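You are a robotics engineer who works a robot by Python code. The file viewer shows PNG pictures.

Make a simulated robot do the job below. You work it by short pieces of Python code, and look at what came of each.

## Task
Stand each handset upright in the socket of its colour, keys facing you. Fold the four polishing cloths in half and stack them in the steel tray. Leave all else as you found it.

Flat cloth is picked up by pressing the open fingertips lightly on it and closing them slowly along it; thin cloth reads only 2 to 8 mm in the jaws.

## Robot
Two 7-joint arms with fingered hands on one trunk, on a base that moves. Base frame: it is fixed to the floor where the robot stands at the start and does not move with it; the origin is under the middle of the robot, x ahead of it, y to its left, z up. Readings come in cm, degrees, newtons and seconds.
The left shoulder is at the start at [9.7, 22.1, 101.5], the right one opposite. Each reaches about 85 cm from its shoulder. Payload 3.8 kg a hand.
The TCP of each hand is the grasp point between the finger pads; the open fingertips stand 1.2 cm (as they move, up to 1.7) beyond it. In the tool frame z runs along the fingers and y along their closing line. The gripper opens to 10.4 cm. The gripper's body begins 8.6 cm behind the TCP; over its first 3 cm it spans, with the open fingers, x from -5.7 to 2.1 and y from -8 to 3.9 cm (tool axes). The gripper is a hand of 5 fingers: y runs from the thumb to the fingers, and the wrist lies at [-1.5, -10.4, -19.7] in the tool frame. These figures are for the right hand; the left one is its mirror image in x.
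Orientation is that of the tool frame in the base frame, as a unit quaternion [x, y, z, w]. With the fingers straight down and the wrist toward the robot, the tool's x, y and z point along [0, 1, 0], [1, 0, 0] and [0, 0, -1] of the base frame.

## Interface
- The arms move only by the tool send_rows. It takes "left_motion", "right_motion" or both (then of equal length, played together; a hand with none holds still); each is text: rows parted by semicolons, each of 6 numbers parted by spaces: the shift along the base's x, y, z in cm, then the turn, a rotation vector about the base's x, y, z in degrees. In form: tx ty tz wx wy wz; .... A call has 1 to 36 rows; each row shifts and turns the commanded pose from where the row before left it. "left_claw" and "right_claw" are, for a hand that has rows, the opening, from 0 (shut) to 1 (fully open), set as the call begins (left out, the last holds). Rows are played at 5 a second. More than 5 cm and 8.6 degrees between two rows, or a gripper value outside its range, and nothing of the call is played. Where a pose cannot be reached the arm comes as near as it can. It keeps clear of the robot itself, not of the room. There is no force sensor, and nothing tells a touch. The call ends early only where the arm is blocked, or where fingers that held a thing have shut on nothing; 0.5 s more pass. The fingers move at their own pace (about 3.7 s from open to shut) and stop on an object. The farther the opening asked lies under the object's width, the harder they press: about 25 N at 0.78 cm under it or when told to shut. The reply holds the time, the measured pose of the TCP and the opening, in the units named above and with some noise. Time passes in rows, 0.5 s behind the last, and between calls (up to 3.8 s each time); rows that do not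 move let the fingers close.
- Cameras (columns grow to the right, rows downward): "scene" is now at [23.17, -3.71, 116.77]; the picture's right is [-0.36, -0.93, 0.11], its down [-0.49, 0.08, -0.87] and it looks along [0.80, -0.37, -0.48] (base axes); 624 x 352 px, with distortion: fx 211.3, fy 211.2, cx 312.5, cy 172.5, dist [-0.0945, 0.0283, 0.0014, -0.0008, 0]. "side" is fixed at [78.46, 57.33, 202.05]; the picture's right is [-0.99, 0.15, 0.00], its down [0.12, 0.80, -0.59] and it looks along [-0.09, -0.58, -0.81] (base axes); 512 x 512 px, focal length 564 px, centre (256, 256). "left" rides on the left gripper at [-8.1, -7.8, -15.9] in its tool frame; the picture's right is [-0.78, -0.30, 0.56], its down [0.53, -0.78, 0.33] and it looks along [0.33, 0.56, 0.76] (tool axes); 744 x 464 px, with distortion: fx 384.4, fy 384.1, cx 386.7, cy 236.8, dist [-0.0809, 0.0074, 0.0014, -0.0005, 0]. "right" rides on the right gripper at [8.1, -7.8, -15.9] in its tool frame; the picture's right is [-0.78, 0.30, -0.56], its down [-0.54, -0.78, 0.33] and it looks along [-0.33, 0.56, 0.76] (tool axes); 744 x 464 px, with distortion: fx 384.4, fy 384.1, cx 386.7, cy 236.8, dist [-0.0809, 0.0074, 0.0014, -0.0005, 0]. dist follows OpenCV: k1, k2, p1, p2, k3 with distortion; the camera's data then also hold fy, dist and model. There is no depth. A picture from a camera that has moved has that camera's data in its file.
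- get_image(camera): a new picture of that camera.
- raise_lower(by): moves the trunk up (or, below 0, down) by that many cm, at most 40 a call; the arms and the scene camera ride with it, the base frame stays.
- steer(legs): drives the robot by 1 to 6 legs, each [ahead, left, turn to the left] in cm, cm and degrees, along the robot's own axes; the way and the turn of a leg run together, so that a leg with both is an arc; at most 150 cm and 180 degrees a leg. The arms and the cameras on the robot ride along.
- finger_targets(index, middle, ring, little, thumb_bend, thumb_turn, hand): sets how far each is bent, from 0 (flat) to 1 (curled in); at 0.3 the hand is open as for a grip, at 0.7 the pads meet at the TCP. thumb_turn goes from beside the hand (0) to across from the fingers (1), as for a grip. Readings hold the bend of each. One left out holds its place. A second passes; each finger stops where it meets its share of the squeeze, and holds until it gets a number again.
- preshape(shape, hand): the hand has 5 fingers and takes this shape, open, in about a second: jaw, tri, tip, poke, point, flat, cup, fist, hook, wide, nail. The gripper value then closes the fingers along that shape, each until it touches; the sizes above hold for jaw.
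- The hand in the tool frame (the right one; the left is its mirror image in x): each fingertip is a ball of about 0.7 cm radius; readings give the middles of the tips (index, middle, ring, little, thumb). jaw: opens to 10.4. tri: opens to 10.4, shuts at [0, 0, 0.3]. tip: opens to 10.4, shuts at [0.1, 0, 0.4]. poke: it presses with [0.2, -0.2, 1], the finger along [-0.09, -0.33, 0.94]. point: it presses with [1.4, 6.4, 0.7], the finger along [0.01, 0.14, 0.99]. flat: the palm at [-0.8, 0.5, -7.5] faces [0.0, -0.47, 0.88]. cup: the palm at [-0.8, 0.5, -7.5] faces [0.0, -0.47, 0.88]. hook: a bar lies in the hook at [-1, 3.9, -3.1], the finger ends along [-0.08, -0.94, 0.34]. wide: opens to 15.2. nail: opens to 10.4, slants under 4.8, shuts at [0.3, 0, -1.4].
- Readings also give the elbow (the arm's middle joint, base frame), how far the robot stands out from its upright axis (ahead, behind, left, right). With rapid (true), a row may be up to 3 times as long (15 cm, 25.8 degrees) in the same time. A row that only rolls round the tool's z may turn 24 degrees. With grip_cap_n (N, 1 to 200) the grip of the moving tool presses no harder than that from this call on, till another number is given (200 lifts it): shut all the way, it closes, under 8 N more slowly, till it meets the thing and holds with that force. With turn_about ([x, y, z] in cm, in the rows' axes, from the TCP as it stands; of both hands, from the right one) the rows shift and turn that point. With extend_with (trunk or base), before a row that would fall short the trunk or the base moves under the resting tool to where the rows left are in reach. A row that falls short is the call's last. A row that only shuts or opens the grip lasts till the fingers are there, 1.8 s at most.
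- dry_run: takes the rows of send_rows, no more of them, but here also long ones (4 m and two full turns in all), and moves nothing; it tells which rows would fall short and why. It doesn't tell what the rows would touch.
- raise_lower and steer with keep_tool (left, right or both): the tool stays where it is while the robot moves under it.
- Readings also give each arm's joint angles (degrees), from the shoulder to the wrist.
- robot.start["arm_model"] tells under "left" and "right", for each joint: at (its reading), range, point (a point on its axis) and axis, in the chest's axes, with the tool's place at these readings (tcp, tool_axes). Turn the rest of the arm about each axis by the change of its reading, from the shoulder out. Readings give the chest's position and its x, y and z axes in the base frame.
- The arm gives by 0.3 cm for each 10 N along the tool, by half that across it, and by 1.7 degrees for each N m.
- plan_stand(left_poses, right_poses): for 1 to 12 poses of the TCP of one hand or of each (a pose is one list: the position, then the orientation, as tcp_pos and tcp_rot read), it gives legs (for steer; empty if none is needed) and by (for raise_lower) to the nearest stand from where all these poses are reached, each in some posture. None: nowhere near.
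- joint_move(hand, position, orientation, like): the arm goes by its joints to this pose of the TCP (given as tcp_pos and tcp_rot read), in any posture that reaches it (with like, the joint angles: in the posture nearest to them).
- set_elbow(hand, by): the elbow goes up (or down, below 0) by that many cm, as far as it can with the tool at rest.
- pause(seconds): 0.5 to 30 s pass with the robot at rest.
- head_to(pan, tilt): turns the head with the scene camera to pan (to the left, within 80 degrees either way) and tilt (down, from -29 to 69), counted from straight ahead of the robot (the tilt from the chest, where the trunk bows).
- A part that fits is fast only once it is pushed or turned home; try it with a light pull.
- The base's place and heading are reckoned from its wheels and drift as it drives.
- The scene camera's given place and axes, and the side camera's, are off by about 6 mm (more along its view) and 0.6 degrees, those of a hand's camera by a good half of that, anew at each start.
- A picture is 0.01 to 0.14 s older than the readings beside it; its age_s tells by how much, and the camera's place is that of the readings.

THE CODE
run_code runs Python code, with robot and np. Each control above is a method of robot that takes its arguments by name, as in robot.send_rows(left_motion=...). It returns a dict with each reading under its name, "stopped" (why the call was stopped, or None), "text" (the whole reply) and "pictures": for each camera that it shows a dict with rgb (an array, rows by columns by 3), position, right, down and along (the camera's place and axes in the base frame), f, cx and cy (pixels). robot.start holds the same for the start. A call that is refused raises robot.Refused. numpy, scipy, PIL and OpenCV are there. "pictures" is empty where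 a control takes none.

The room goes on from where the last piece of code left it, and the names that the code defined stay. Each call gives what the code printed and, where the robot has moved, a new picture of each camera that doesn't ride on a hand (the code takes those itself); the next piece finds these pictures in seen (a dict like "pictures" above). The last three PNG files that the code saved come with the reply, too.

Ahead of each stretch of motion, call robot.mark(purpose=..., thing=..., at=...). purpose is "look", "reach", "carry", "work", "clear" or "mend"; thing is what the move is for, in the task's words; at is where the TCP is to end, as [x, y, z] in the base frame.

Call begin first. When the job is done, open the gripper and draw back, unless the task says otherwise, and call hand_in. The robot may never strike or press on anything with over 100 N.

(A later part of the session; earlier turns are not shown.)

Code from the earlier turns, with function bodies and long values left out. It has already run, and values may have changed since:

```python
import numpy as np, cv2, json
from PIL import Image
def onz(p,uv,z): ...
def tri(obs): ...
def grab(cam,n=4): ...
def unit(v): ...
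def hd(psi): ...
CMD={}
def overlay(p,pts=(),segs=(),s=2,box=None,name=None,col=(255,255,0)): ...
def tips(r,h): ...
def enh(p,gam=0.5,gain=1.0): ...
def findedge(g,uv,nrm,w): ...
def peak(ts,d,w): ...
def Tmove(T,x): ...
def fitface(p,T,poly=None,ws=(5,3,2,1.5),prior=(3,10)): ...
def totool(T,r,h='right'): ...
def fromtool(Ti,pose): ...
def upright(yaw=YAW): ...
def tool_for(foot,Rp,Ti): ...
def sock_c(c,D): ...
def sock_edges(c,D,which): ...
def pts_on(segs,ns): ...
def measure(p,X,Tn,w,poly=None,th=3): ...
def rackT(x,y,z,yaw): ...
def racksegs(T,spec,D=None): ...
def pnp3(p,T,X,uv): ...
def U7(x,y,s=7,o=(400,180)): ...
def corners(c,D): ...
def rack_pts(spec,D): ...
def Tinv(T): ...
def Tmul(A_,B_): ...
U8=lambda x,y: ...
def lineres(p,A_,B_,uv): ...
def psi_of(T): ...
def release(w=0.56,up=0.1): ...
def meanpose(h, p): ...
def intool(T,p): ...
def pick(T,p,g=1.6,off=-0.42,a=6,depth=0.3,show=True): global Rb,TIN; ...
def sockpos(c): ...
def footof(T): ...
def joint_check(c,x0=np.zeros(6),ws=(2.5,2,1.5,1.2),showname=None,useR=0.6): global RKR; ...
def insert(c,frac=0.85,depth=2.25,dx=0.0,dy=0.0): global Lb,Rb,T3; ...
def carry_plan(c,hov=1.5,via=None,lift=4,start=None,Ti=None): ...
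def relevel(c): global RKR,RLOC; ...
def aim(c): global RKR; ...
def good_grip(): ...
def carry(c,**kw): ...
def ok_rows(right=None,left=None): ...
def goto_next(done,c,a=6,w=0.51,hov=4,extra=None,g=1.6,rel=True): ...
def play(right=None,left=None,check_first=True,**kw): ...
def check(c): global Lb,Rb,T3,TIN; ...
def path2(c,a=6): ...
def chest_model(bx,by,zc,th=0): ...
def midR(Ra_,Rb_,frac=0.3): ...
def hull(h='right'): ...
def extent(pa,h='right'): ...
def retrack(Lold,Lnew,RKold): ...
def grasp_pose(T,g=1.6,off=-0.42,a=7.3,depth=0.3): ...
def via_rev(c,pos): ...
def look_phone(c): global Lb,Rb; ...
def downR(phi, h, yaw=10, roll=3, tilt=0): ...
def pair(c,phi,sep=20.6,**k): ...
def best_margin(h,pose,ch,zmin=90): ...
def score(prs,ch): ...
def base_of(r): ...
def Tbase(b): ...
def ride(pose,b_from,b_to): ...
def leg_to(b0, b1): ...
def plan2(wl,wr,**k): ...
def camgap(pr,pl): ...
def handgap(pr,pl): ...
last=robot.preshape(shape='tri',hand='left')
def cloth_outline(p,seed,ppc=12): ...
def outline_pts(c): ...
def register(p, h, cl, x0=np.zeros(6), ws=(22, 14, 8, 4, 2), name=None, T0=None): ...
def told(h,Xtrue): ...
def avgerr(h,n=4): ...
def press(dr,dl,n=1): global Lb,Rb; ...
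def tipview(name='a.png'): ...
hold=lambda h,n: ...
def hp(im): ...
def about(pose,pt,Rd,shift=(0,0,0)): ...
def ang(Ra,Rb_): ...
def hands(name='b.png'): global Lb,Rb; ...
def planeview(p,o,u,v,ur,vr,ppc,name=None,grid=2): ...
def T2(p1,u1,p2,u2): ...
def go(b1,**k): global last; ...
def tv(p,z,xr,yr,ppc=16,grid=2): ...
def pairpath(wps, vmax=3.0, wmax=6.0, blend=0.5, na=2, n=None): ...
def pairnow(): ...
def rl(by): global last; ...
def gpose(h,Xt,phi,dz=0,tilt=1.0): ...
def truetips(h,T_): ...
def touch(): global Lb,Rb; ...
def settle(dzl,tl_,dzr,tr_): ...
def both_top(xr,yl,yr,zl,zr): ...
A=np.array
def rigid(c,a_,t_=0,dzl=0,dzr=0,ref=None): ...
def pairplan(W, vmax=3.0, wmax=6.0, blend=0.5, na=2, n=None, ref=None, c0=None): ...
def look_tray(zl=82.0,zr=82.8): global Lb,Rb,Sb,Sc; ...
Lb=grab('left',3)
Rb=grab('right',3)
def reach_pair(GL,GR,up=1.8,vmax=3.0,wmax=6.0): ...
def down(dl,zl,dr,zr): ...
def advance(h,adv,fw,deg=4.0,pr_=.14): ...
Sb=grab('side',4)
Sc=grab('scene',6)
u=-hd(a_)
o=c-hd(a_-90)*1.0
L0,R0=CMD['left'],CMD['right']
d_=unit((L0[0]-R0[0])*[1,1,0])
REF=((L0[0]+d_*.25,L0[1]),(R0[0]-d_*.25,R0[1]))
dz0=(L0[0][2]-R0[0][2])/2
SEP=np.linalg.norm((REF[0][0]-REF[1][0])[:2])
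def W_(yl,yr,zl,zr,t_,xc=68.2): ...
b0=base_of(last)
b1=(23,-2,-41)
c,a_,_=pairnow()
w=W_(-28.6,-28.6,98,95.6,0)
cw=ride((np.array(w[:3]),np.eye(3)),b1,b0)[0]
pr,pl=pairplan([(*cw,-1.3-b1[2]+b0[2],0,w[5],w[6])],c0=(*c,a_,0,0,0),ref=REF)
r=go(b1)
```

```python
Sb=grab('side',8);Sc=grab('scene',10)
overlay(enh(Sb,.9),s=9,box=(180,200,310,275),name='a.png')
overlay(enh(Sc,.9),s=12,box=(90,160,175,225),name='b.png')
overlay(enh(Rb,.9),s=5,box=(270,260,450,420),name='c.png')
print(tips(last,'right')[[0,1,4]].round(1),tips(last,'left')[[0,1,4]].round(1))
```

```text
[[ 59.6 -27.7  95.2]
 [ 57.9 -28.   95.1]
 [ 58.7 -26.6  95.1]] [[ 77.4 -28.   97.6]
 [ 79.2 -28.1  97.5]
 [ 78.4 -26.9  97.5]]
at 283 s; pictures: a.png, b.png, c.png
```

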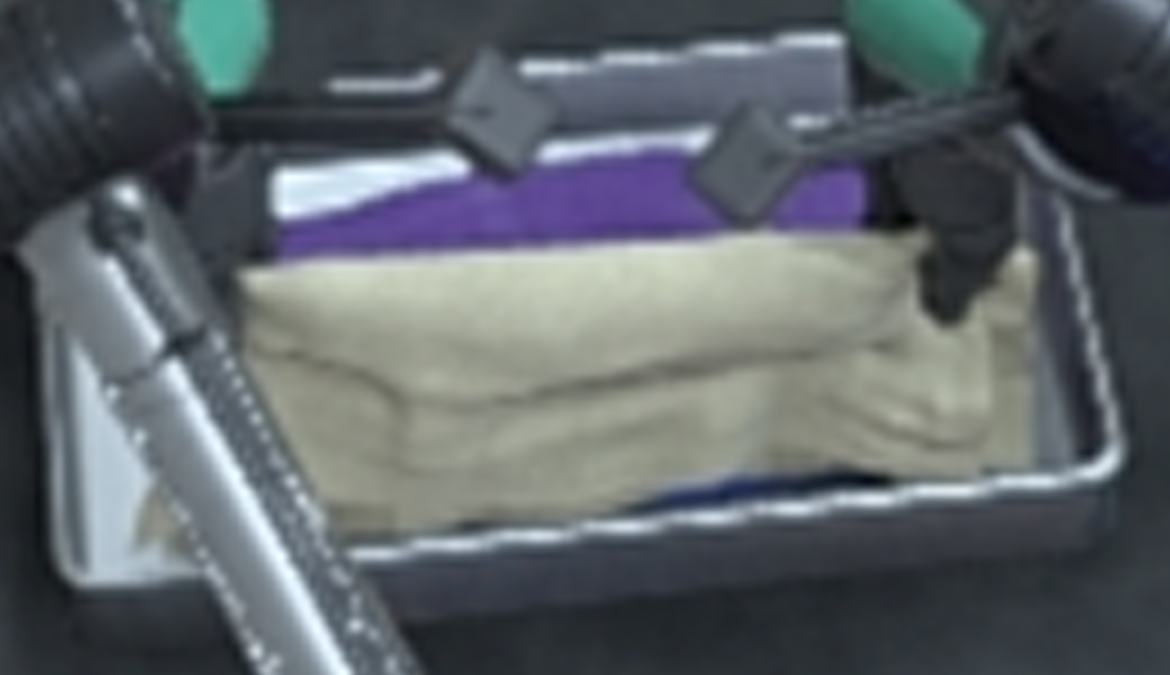

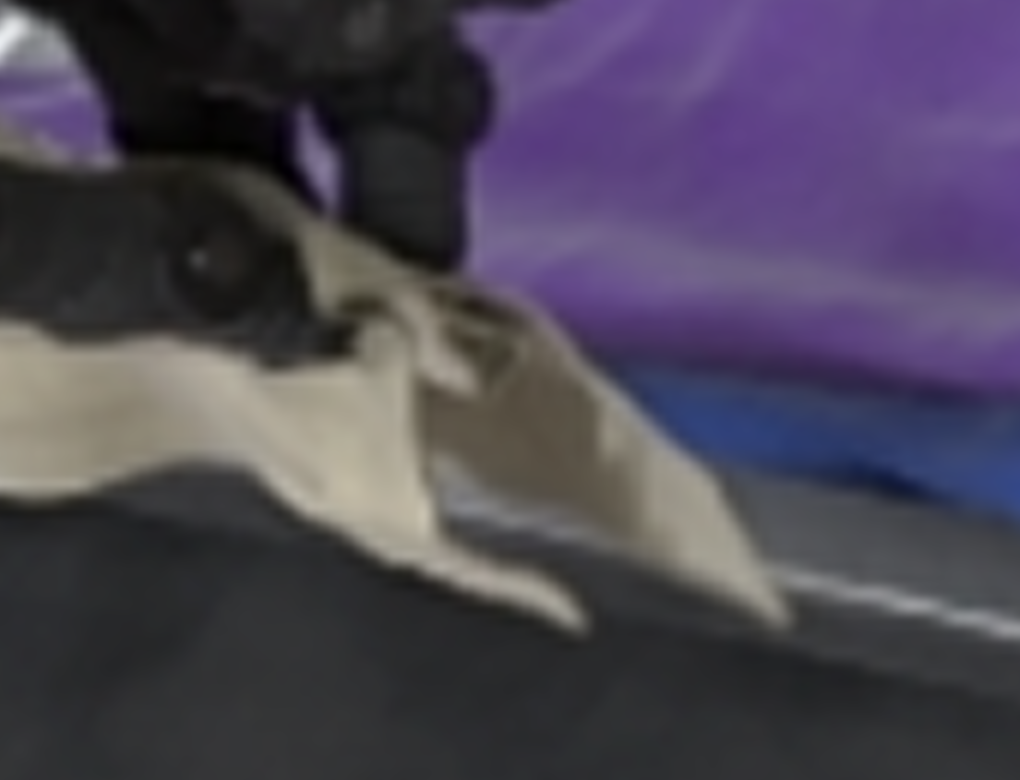

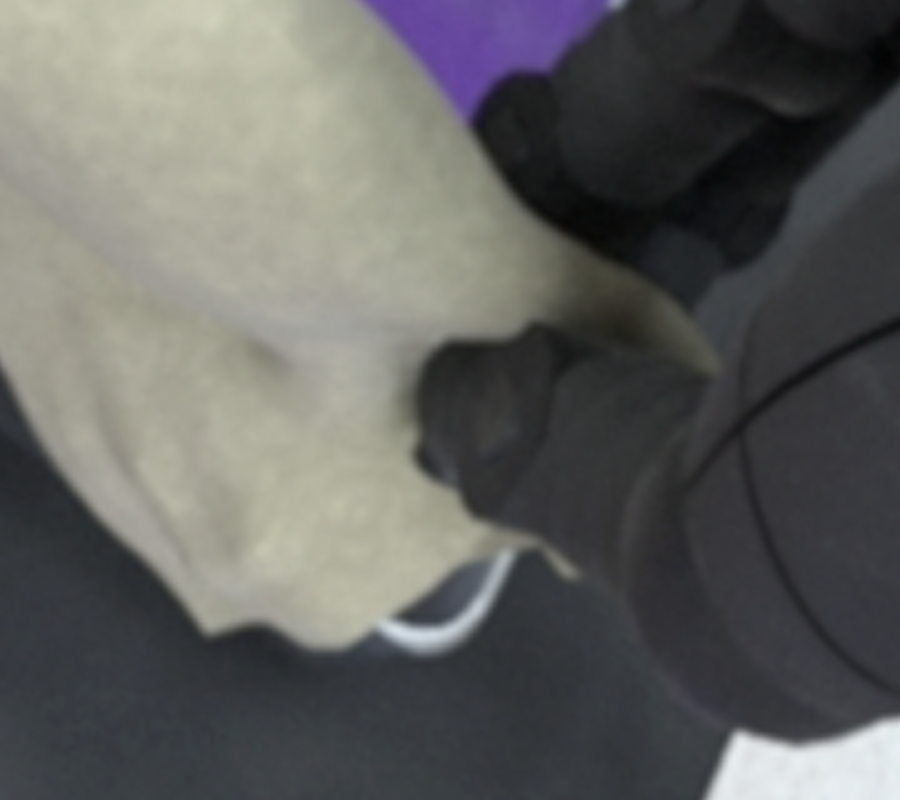

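```python
print('near-right',tri([(Sc,np.array([90+585/12,160+630/12])),(Rb,np.array([270+208/5,260+635/5]))]))
print('far-right',tri([(Sc,np.array([90+790/12,160+622/12])),(Sb,np.array([180+1035/9,200+468/9]))]))
REF=(CMD['left'],CMD['right']);c,a_,_=pairnow();dz0=(CMD['left'][0][2]-CMD['right'][0][2])/2
pr,pl=pairplan([W_(-32.0,-31.4,97.0,95.2,0,68.0),W_(-33.6,-33.0,94.0,93.6,0,67.9),W_(-34.9,-33.6,91.8,92.2,0,67.7),W_(-34.0,-33.3,89.7,90.5,0,67.1)],c0=(*c,a_,0,0,0),ref=REF,vmax=1.3,wmax=4,blend=.35)
print(np.array([np.r_[a0_[0],b0_[0]] for a0_,b0_ in zip(pl,pr)]).round(1),camgap(pr,pl))
robot.mark(purpose='carry',thing='cream polishing cloth',at=[float(v) for v in pr[-1][0]])
r=play(pr,pl)
def look2(box=(60,120,220,230)):
    global Sb,Sc
    hands();Sb=grab('side',6);Sc=grab('scene',8)
    overlay(enh(Sc,.9),s=7,box=box,name='a.png');overlay(enh(Sb,.9),s=8,box=(175,175,315,280),name='c.png')
look2()
```

```text
near-right (array([ 57.82, -25.02,  88.82]), [array([-0.3,  0.8]), array([ 1.5, -2.1])])
far-right (array([ 55.91, -26.05,  87.14]), [array([0.3, 2.2]), array([-0.7, -1.4])])
[[ 78.2 -28.5  97.8  58.8 -28.4  95.4]
 [ 78.1 -29.3  97.6  58.7 -29.1  95.4]
 [ 77.9 -30.5  97.3  58.5 -30.1  95.3]
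 [ 77.7 -31.7  97.   58.4 -31.1  95.2]
 [ 77.7 -32.4  96.2  58.3 -31.8  94.8]
 [ 77.6 -33.   95.1  58.3 -32.4  94.2]
 [ 77.6 -33.6  94.   58.2 -33.   93.6]
 [ 77.5 -34.2  92.9  58.1 -33.3  92.9]
 [ 77.4 -34.7  91.9  58.  -33.5  92.2]
 [ 77.1 -34.5  90.8  57.7 -33.5  91.4]
 [ 76.9 -34.2  90.1  57.5 -33.4  90.8]
 [ 76.8 -34.   89.7  57.4 -33.3  90.5]] 6.782596509506511
t=285.4 right 12 rows; at [57.35, -33.38, 90.48] err [-0.07 -0.08 -0.02] [ 0.2  0.2 -0.2] open 0.0 q [ 115.   15. -110.  108.   71.  -97.  134.]
t=285.4 left 12 rows; at [76.69, -34.08, 89.69] err [-0.09 -0.08 -0.01] [0.1 0.1 0. ] open 0.0 q [ 61.  21. -29.  76.  62. -83. -33.]
at 287 s; pictures: scene, side, b.png, a.png, c.png
```

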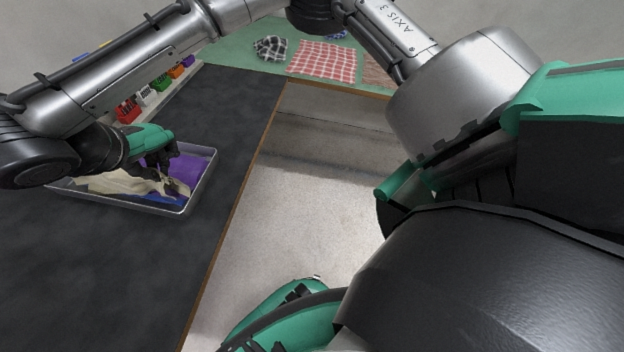

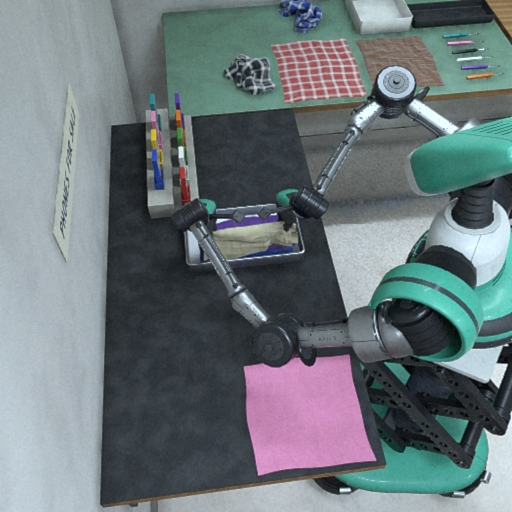

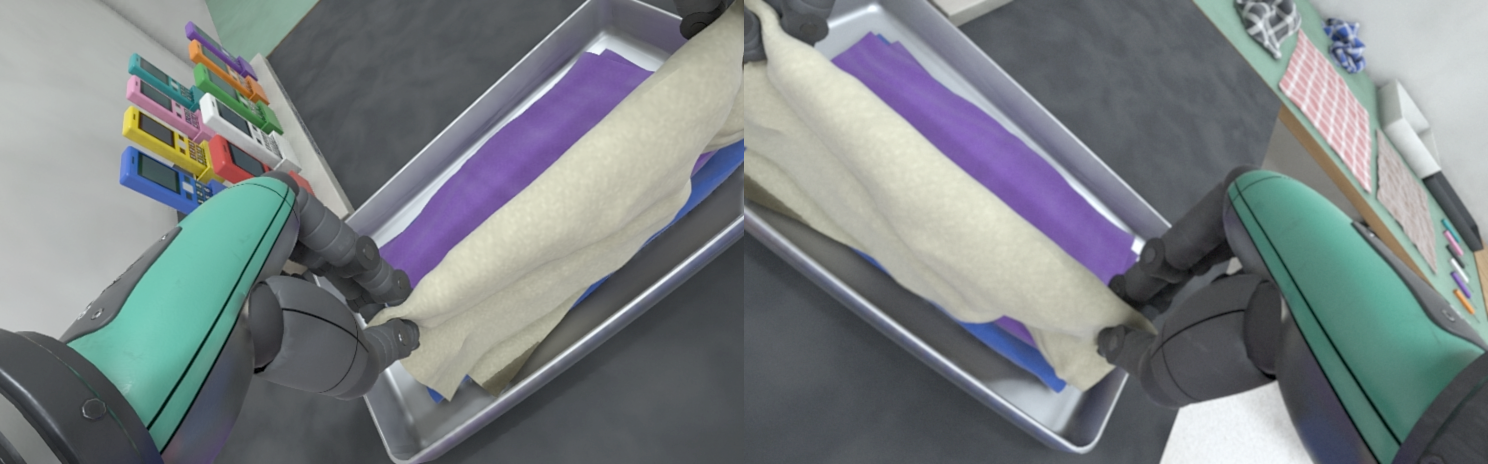

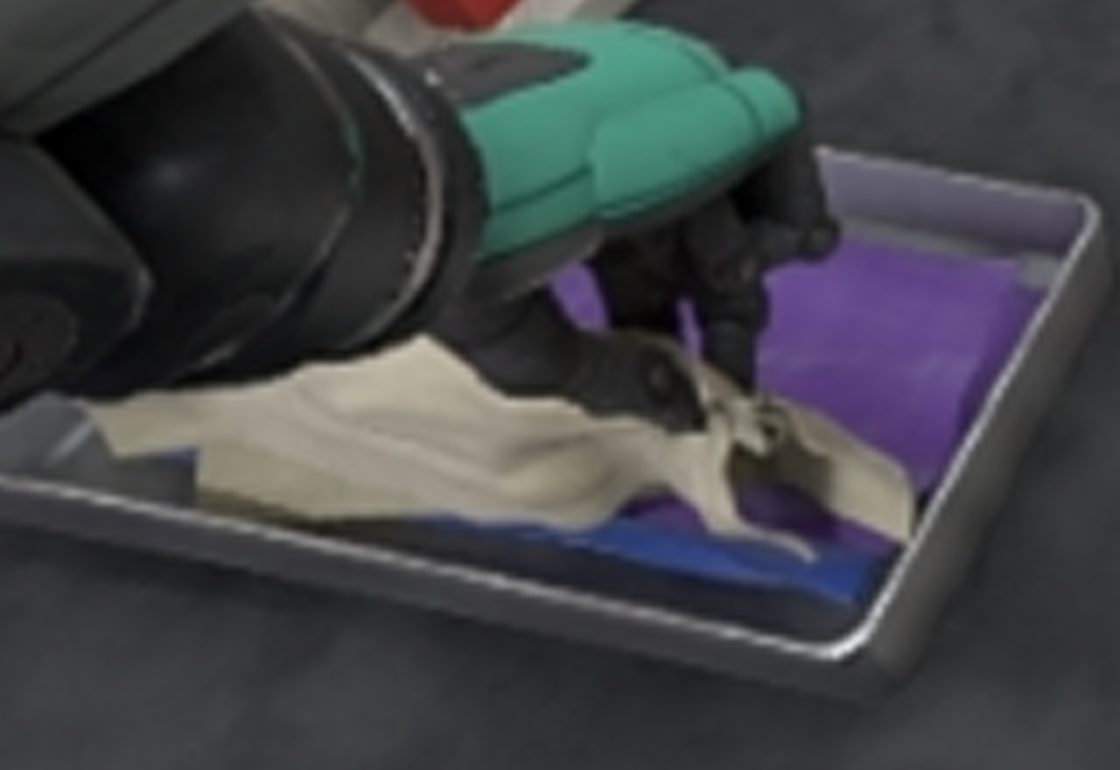

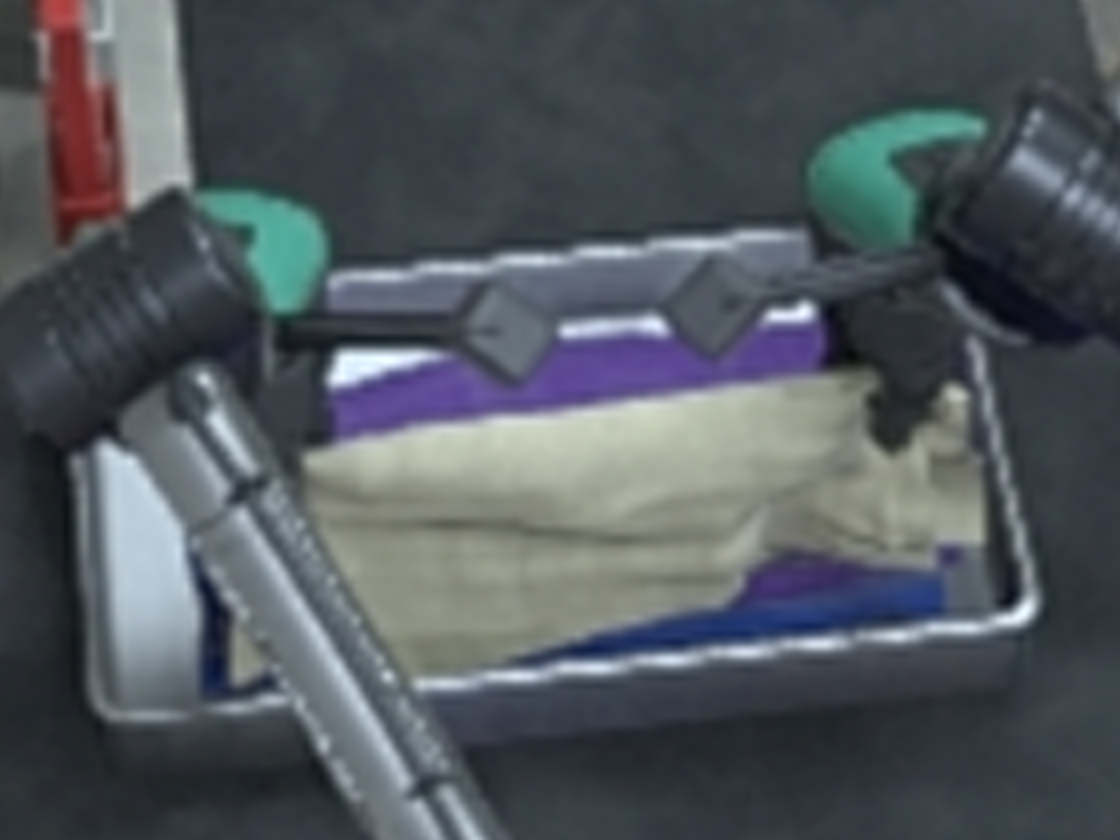

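```python
print('near-left',tri([(Sc,A([60+112/7,120+458/7])),(Lb,A([450,402.]))]))
print('far-left',onz(Lb,A([500,397.]),80.8),onz(Lb,A([468,376.]),82.0))
print('near-right',tri([(Sc,A([60+812/7,120+560/7])),(Rb,A([329,391.]))]))
print('far-right',tri([(Sc,A([60+908/7,120+543/7])),(Sb,A([175+980/8,175+540/8]))]))
i1=tv(enh(Lb,.9),81.2,(50,88),(-48,-25),22);i2=tv(enh(Rb,.9),82.6,(50,88),(-48,-25),22);i3=tv(enh(Sc,.9),82.4,(50,88),(-48,-25),22)
Image.fromarray(np.hstack([i1,i2,i3])).save('a.png')
overlay(enh(Lb,.9),s=4,box=(360,260,640,450),name='b.png')
ch=chest_model(23.0,-2.0,113.7,-40.4)
for yy in (-8,-14,-20): print(yy,[score([pair([68,yy,z],-90,sep=19.4,tilt=1,yaw=9,roll=1.4)],ch) for z in (82,88,96)])
```

```text
near-left (array([ 78.68, -30.11,  83.61]), [array([ 0.9, -1.1]), array([2.3, 4.5])])
far-left [ 76.71 -29.56  80.8 ] [ 77.37 -31.41  82.  ]
near-right (array([ 55.55, -30.43,  84.5 ]), [array([-0.3,  0.6]), array([ 1.5, -1.9])])
far-right (array([ 53.79, -32.01,  82.94]), [array([0.2, 1.5]), array([-0.5, -1.1])])
-8 [[38, -1], [35, -1], [34, -1]]
-14 [[42, 5], [39, 8], [38, 8]]
-20 [[48, 14], [45, 14], [45, 15]]
at 287 s; pictures: a.png, b.png
```

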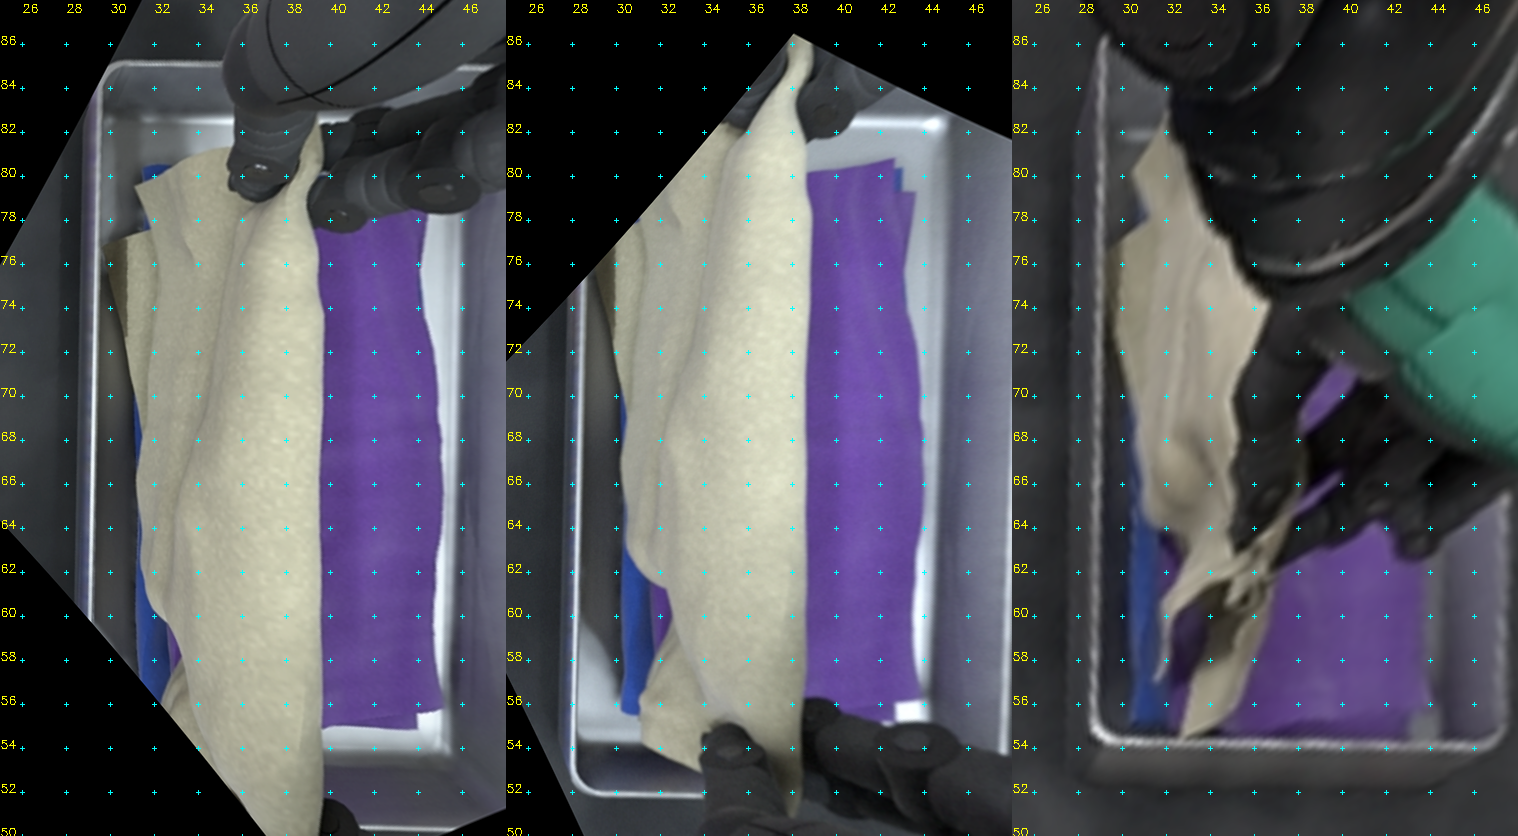

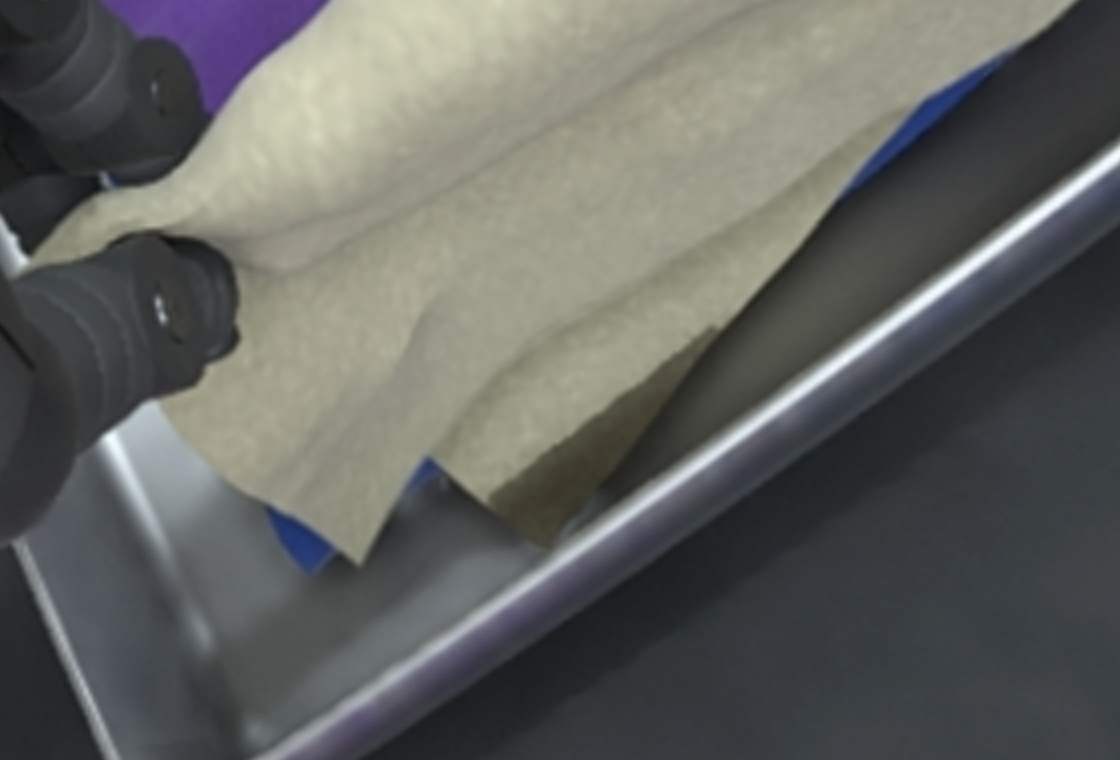

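```python
c0_=W_(-34.0,-33.3,89.7,90.5,0,67.1)
pr,pl=pairplan([W_(-33.4,-32.2,89.8,91.3,0,67.3),W_(-32.9,-31.2,88.8,90.3,0,67.3),W_(-33.3,-31.9,87.3,88.5,0,67.2)],c0=c0_,ref=REF,vmax=1.0,wmax=4,blend=.35,na=1)
print(np.array([np.r_[a0_[0],b0_[0]] for a0_,b0_ in zip(pl,pr)]).round(1),camgap(pr,pl))
r=play(pr,pl)
look2()
```

```text
[[ 76.8 -33.8  89.7  57.5 -32.9  90.8]
 [ 77.  -33.4  89.7  57.6 -32.2  91.1]
 [ 77.  -33.1  89.1  57.6 -31.5  90.6]
 [ 76.9 -33.   88.4  57.6 -31.4  89.8]
 [ 76.9 -33.2  87.7  57.6 -31.7  88.9]
 [ 76.9 -33.3  87.3  57.5 -31.9  88.5]] 6.84815066294116
t=289.3 right 6 rows; at [57.48, -31.97, 88.46] err [-0.05 -0.07 -0.04] [ 0.2  0.3 -0.1] open 0.0 q [ 113.   11. -111.  107.   71.  -97.  139.]
t=289.3 left 6 rows; at [76.79, -33.35, 87.3] err [-0.08 -0.05  0.  ] [ 0.2  0.2 -0. ] open 0.0 q [ 58.  21. -29.  75.  64. -82. -37.]
at 290 s; pictures: scene, side, b.png, a.png, c.png
```

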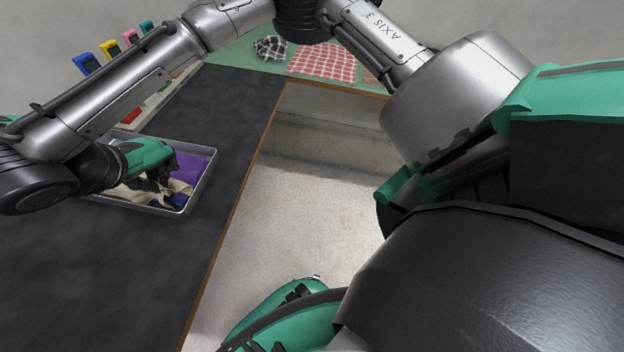

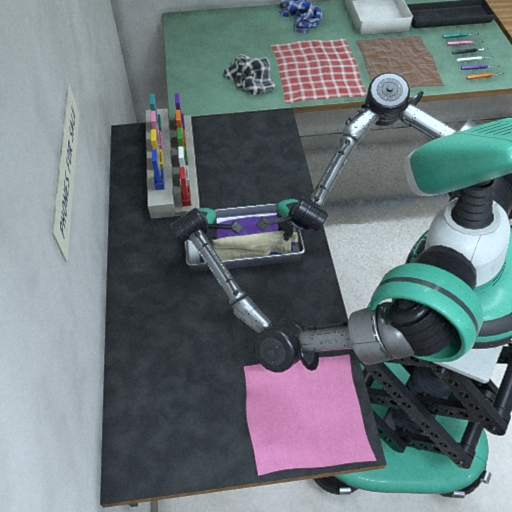

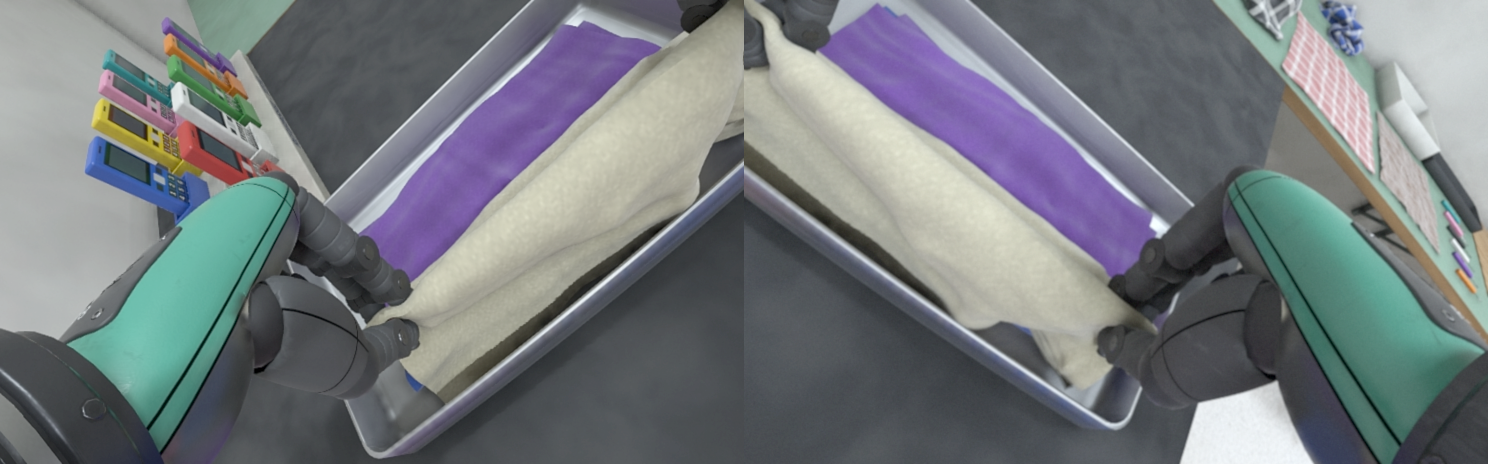

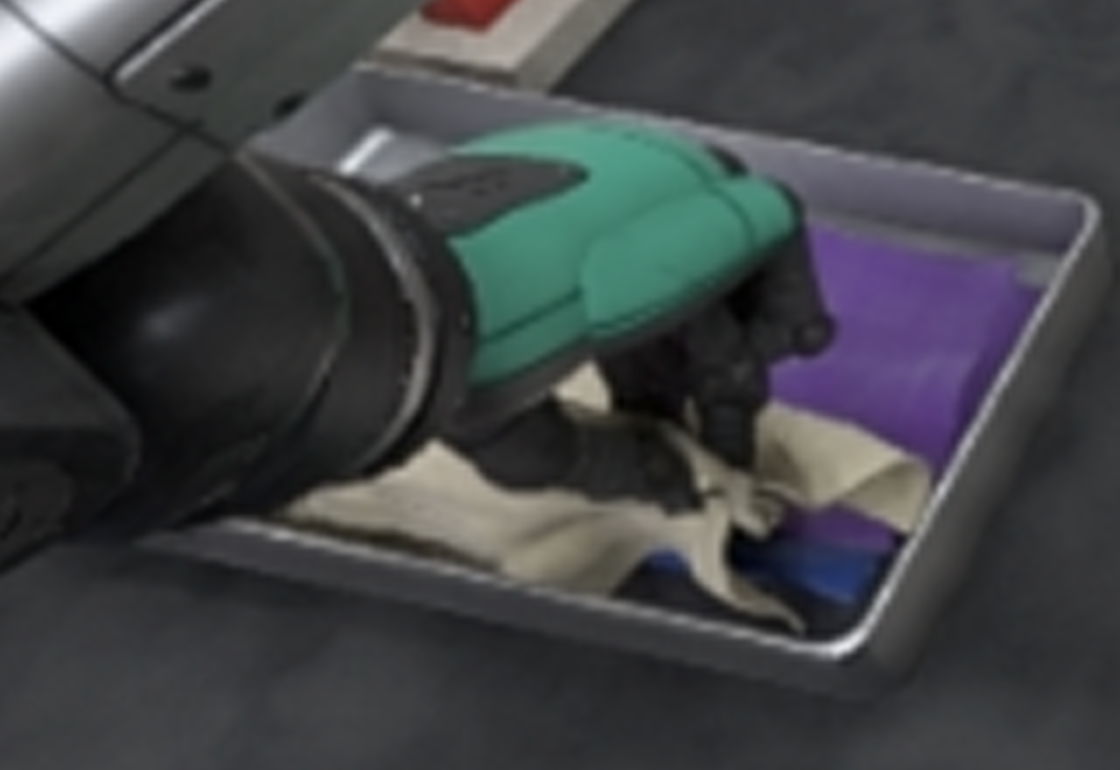

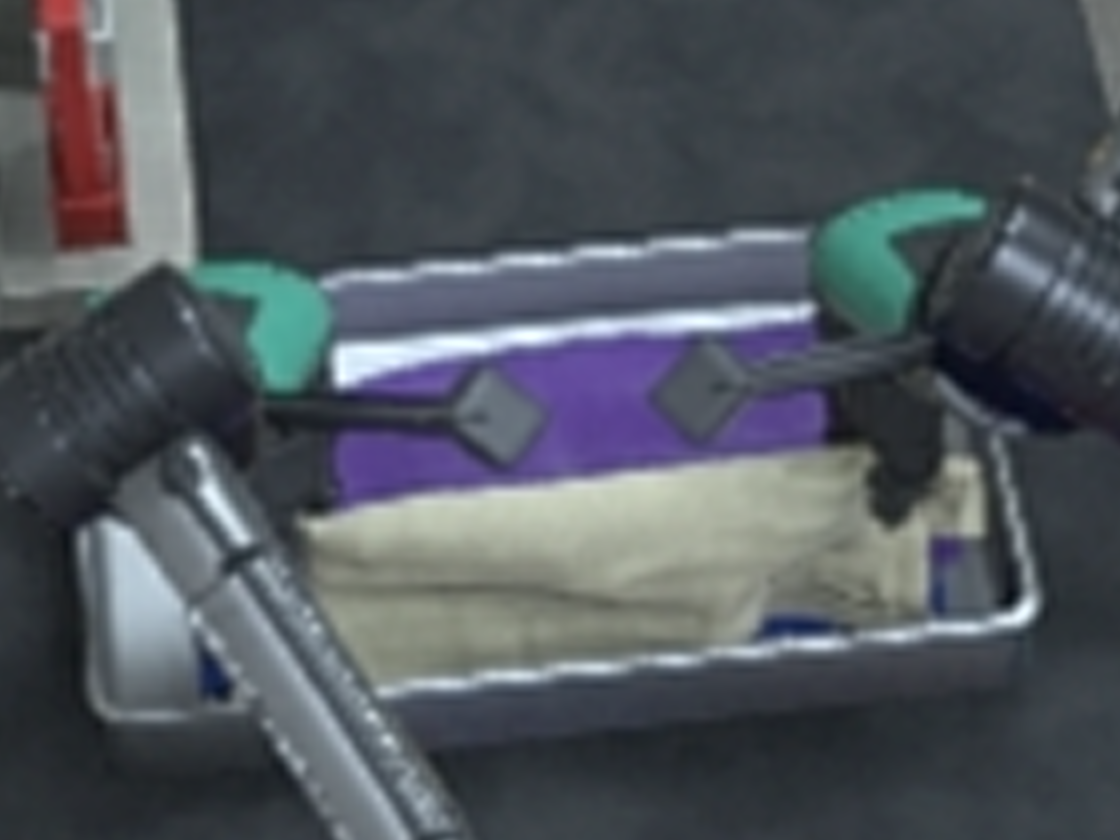

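```python
robot.mark(purpose='mend',thing='cream polishing cloth',at=[58.5,-31,95.8])
c0_=W_(-33.3,-31.9,87.3,88.5,0,67.2)
pr,pl=pairplan([W_(-33.0,-32.2,93,92.8,0,67.6),W_(-30.5,-30,97.8,95.8,0,68.3)],c0=c0_,ref=REF,vmax=2.2,wmax=4)
r=play(pr,pl)
for b1 in [(23,-6,-5),(23,-6,-12),(23,-10,-5),(23,-3,-15)]:
    print(b1,[score([pair(c_,0,sep=19.4,tilt=1,yaw=9,roll=1.4)],chest_model(b1[0],b1[1],113.7,b1[2])) for c_ in ([86,-13.7,93],[76,-13.7,88],[68,-13.7,81.5],[84,-13.7,81.5],[76,-13.7,97])])
look2()
```

```text
t=291.5 right 8 rows; at [58.58, -30.09, 95.82] err [-0.03 -0.09  0.02] [ 0.1  0.2 -0.2] open 0.0 q [ 120.   10. -104.  106.   78. -102.  133.]
t=291.5 left 8 rows; at [77.91, -30.57, 97.84] err [-0.08 -0.07  0.04] [-0.  -0.  -0.2] open 0.0 q [ 66.  25. -25.  80.  66. -93. -29.]
(23, -6, -5) [[48, 56], [30, 31], [18, 17], [52, 55], [29, 30]]
(23, -6, -12) [[45, 51], [24, 38], [12, 23], [45, 52], [23, 37]]
(23, -10, -5) [[50, 55], [26, 32], [14, 18], [49, 56], [26, 31]]
(23, -3, -15) [[44, 49], [24, 41], [13, 25], [44, 51], [23, 40]]
at 293 s; pictures: scene, side, b.png, a.png, c.png
```

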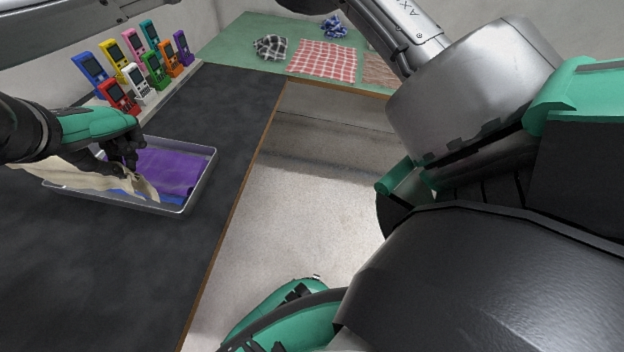

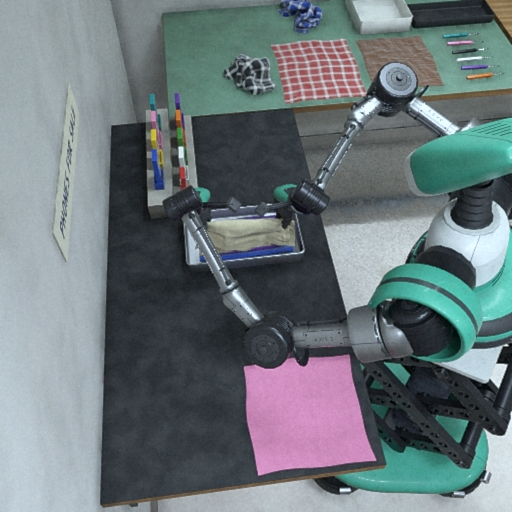

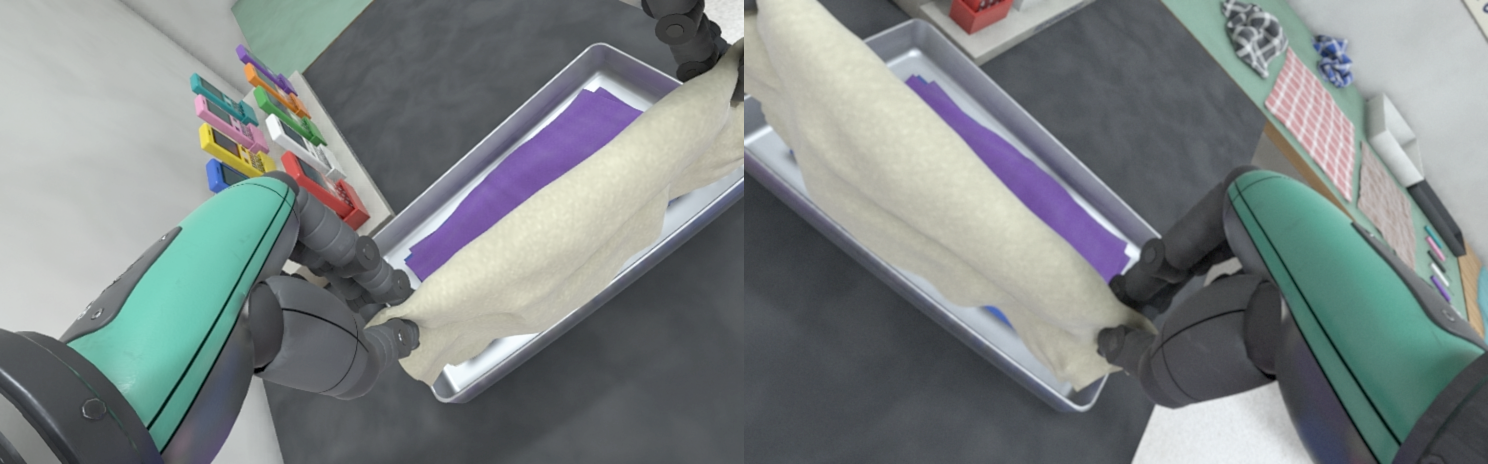

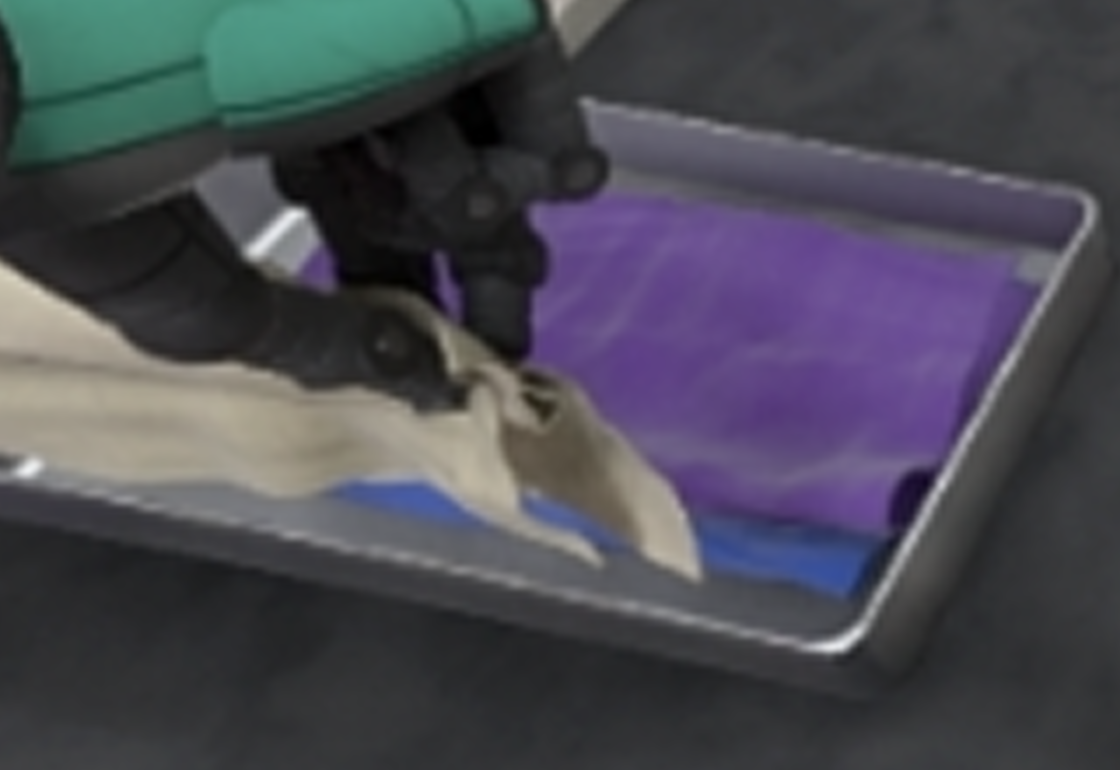

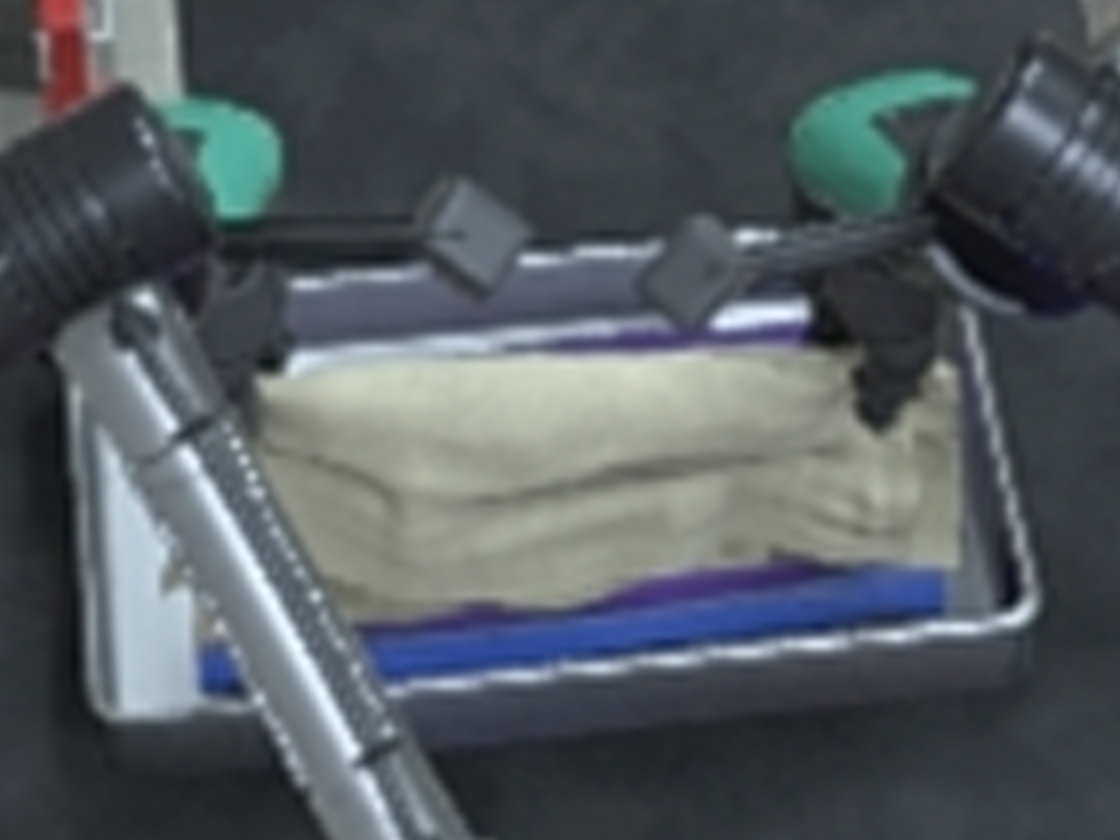

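```python
robot.mark(purpose='mend',thing='cream polishing cloth',at=[88,-23.2,90.8])
r=go((21.5,-6,-10))
REF=(CMD['left'],CMD['right']);c,a_,_=pairnow();dz0=(CMD['left'][0][2]-CMD['right'][0][2])/2;print(pairnow())
def X_(xl,xr,zl,zr,t_=0,yc=-13.7):
    hdg=90-np.degrees(np.arctan2(xl-xr,SEP));zc=(zl+zr)/2
    return ((xl+xr)/2,yc,zc,hdg,t_,zl-zc-dz0,zr-zc+dz0)
w1=X_(88,88,93.0,90.8)
wm=(np.array([*c,a_,0,0,0])*.25+np.array(w1)*.75);wm[2]=95
pr,pl=pairplan([wm,w1],c0=(*c,a_,0,0,0),ref=REF,vmax=3,wmax=6.5)
print(len(pr),camgap(pr,pl));print(np.array([np.r_[a0_[0],b0_[0]] for a0_,b0_ in zip(pl,pr)]).round(1))
r=play(pr,pl)
def look3(sbox=(120,230,260,390),cbox=(40,60,260,220)):
    global Sb,Sc
    hands();Sb=grab('side',6);Sc=grab('scene',8)
    overlay(enh(Sc,.9),s=5,box=cbox,name='a.png');overlay(enh(Sb,.9),s=6,box=sbox,name='c.png')
look3()
```

```text
t 295.2 base [21.46 -5.69 -9.7 ] stopped None L [83.29, -2.58, 97.8] R [66.39, -12.0, 95.8] open 0.0 0.0
(array([74.84, -7.29, 96.8 ]), np.float64(29.1), np.float64(19.35))
12 7.010636955118123
[[ 83.6  -2.5  97.7  67.  -12.5  95.7]
 [ 84.1  -2.4  97.6  68.2 -13.5  95.6]
 [ 84.7  -2.2  97.3  70.2 -15.   95.3]
 [ 85.3  -2.1  97.1  72.2 -16.3  95. ]
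 [ 85.9  -2.1  96.9  74.3 -17.6  94.8]
 [ 86.3  -2.2  96.6  76.5 -18.8  94.5]
 [ 86.7  -2.3  96.4  78.7 -19.9  94.3]
 [ 87.1  -2.6  96.1  81.  -21.   94. ]
 [ 87.4  -3.   95.4  83.3 -21.9  93.3]
 [ 87.7  -3.4  94.2  85.7 -22.7  92. ]
 [ 87.9  -3.8  93.4  87.2 -23.2  91.2]
 [ 88.   -4.   93.   88.  -23.4  90.8]]
t=298.1 right 12 rows; at [87.89, -23.24, 90.81] err [-0.11  0.13  0.01] [ 0.1  0.1 -0.1] open 0.0 q [ 106.   24. -106.   70.   81.  -45.   34.]
t=298.1 left 12 rows; at [87.98, -4.15, 92.95] err [-0.02 -0.12 -0.05] [-0.1 -0.1 -0.1] open 0.0 q [ 61.  19. -34.  87.  24. -87.  32.]
at 299 s; pictures: scene, side, b.png, a.png, c.png
```

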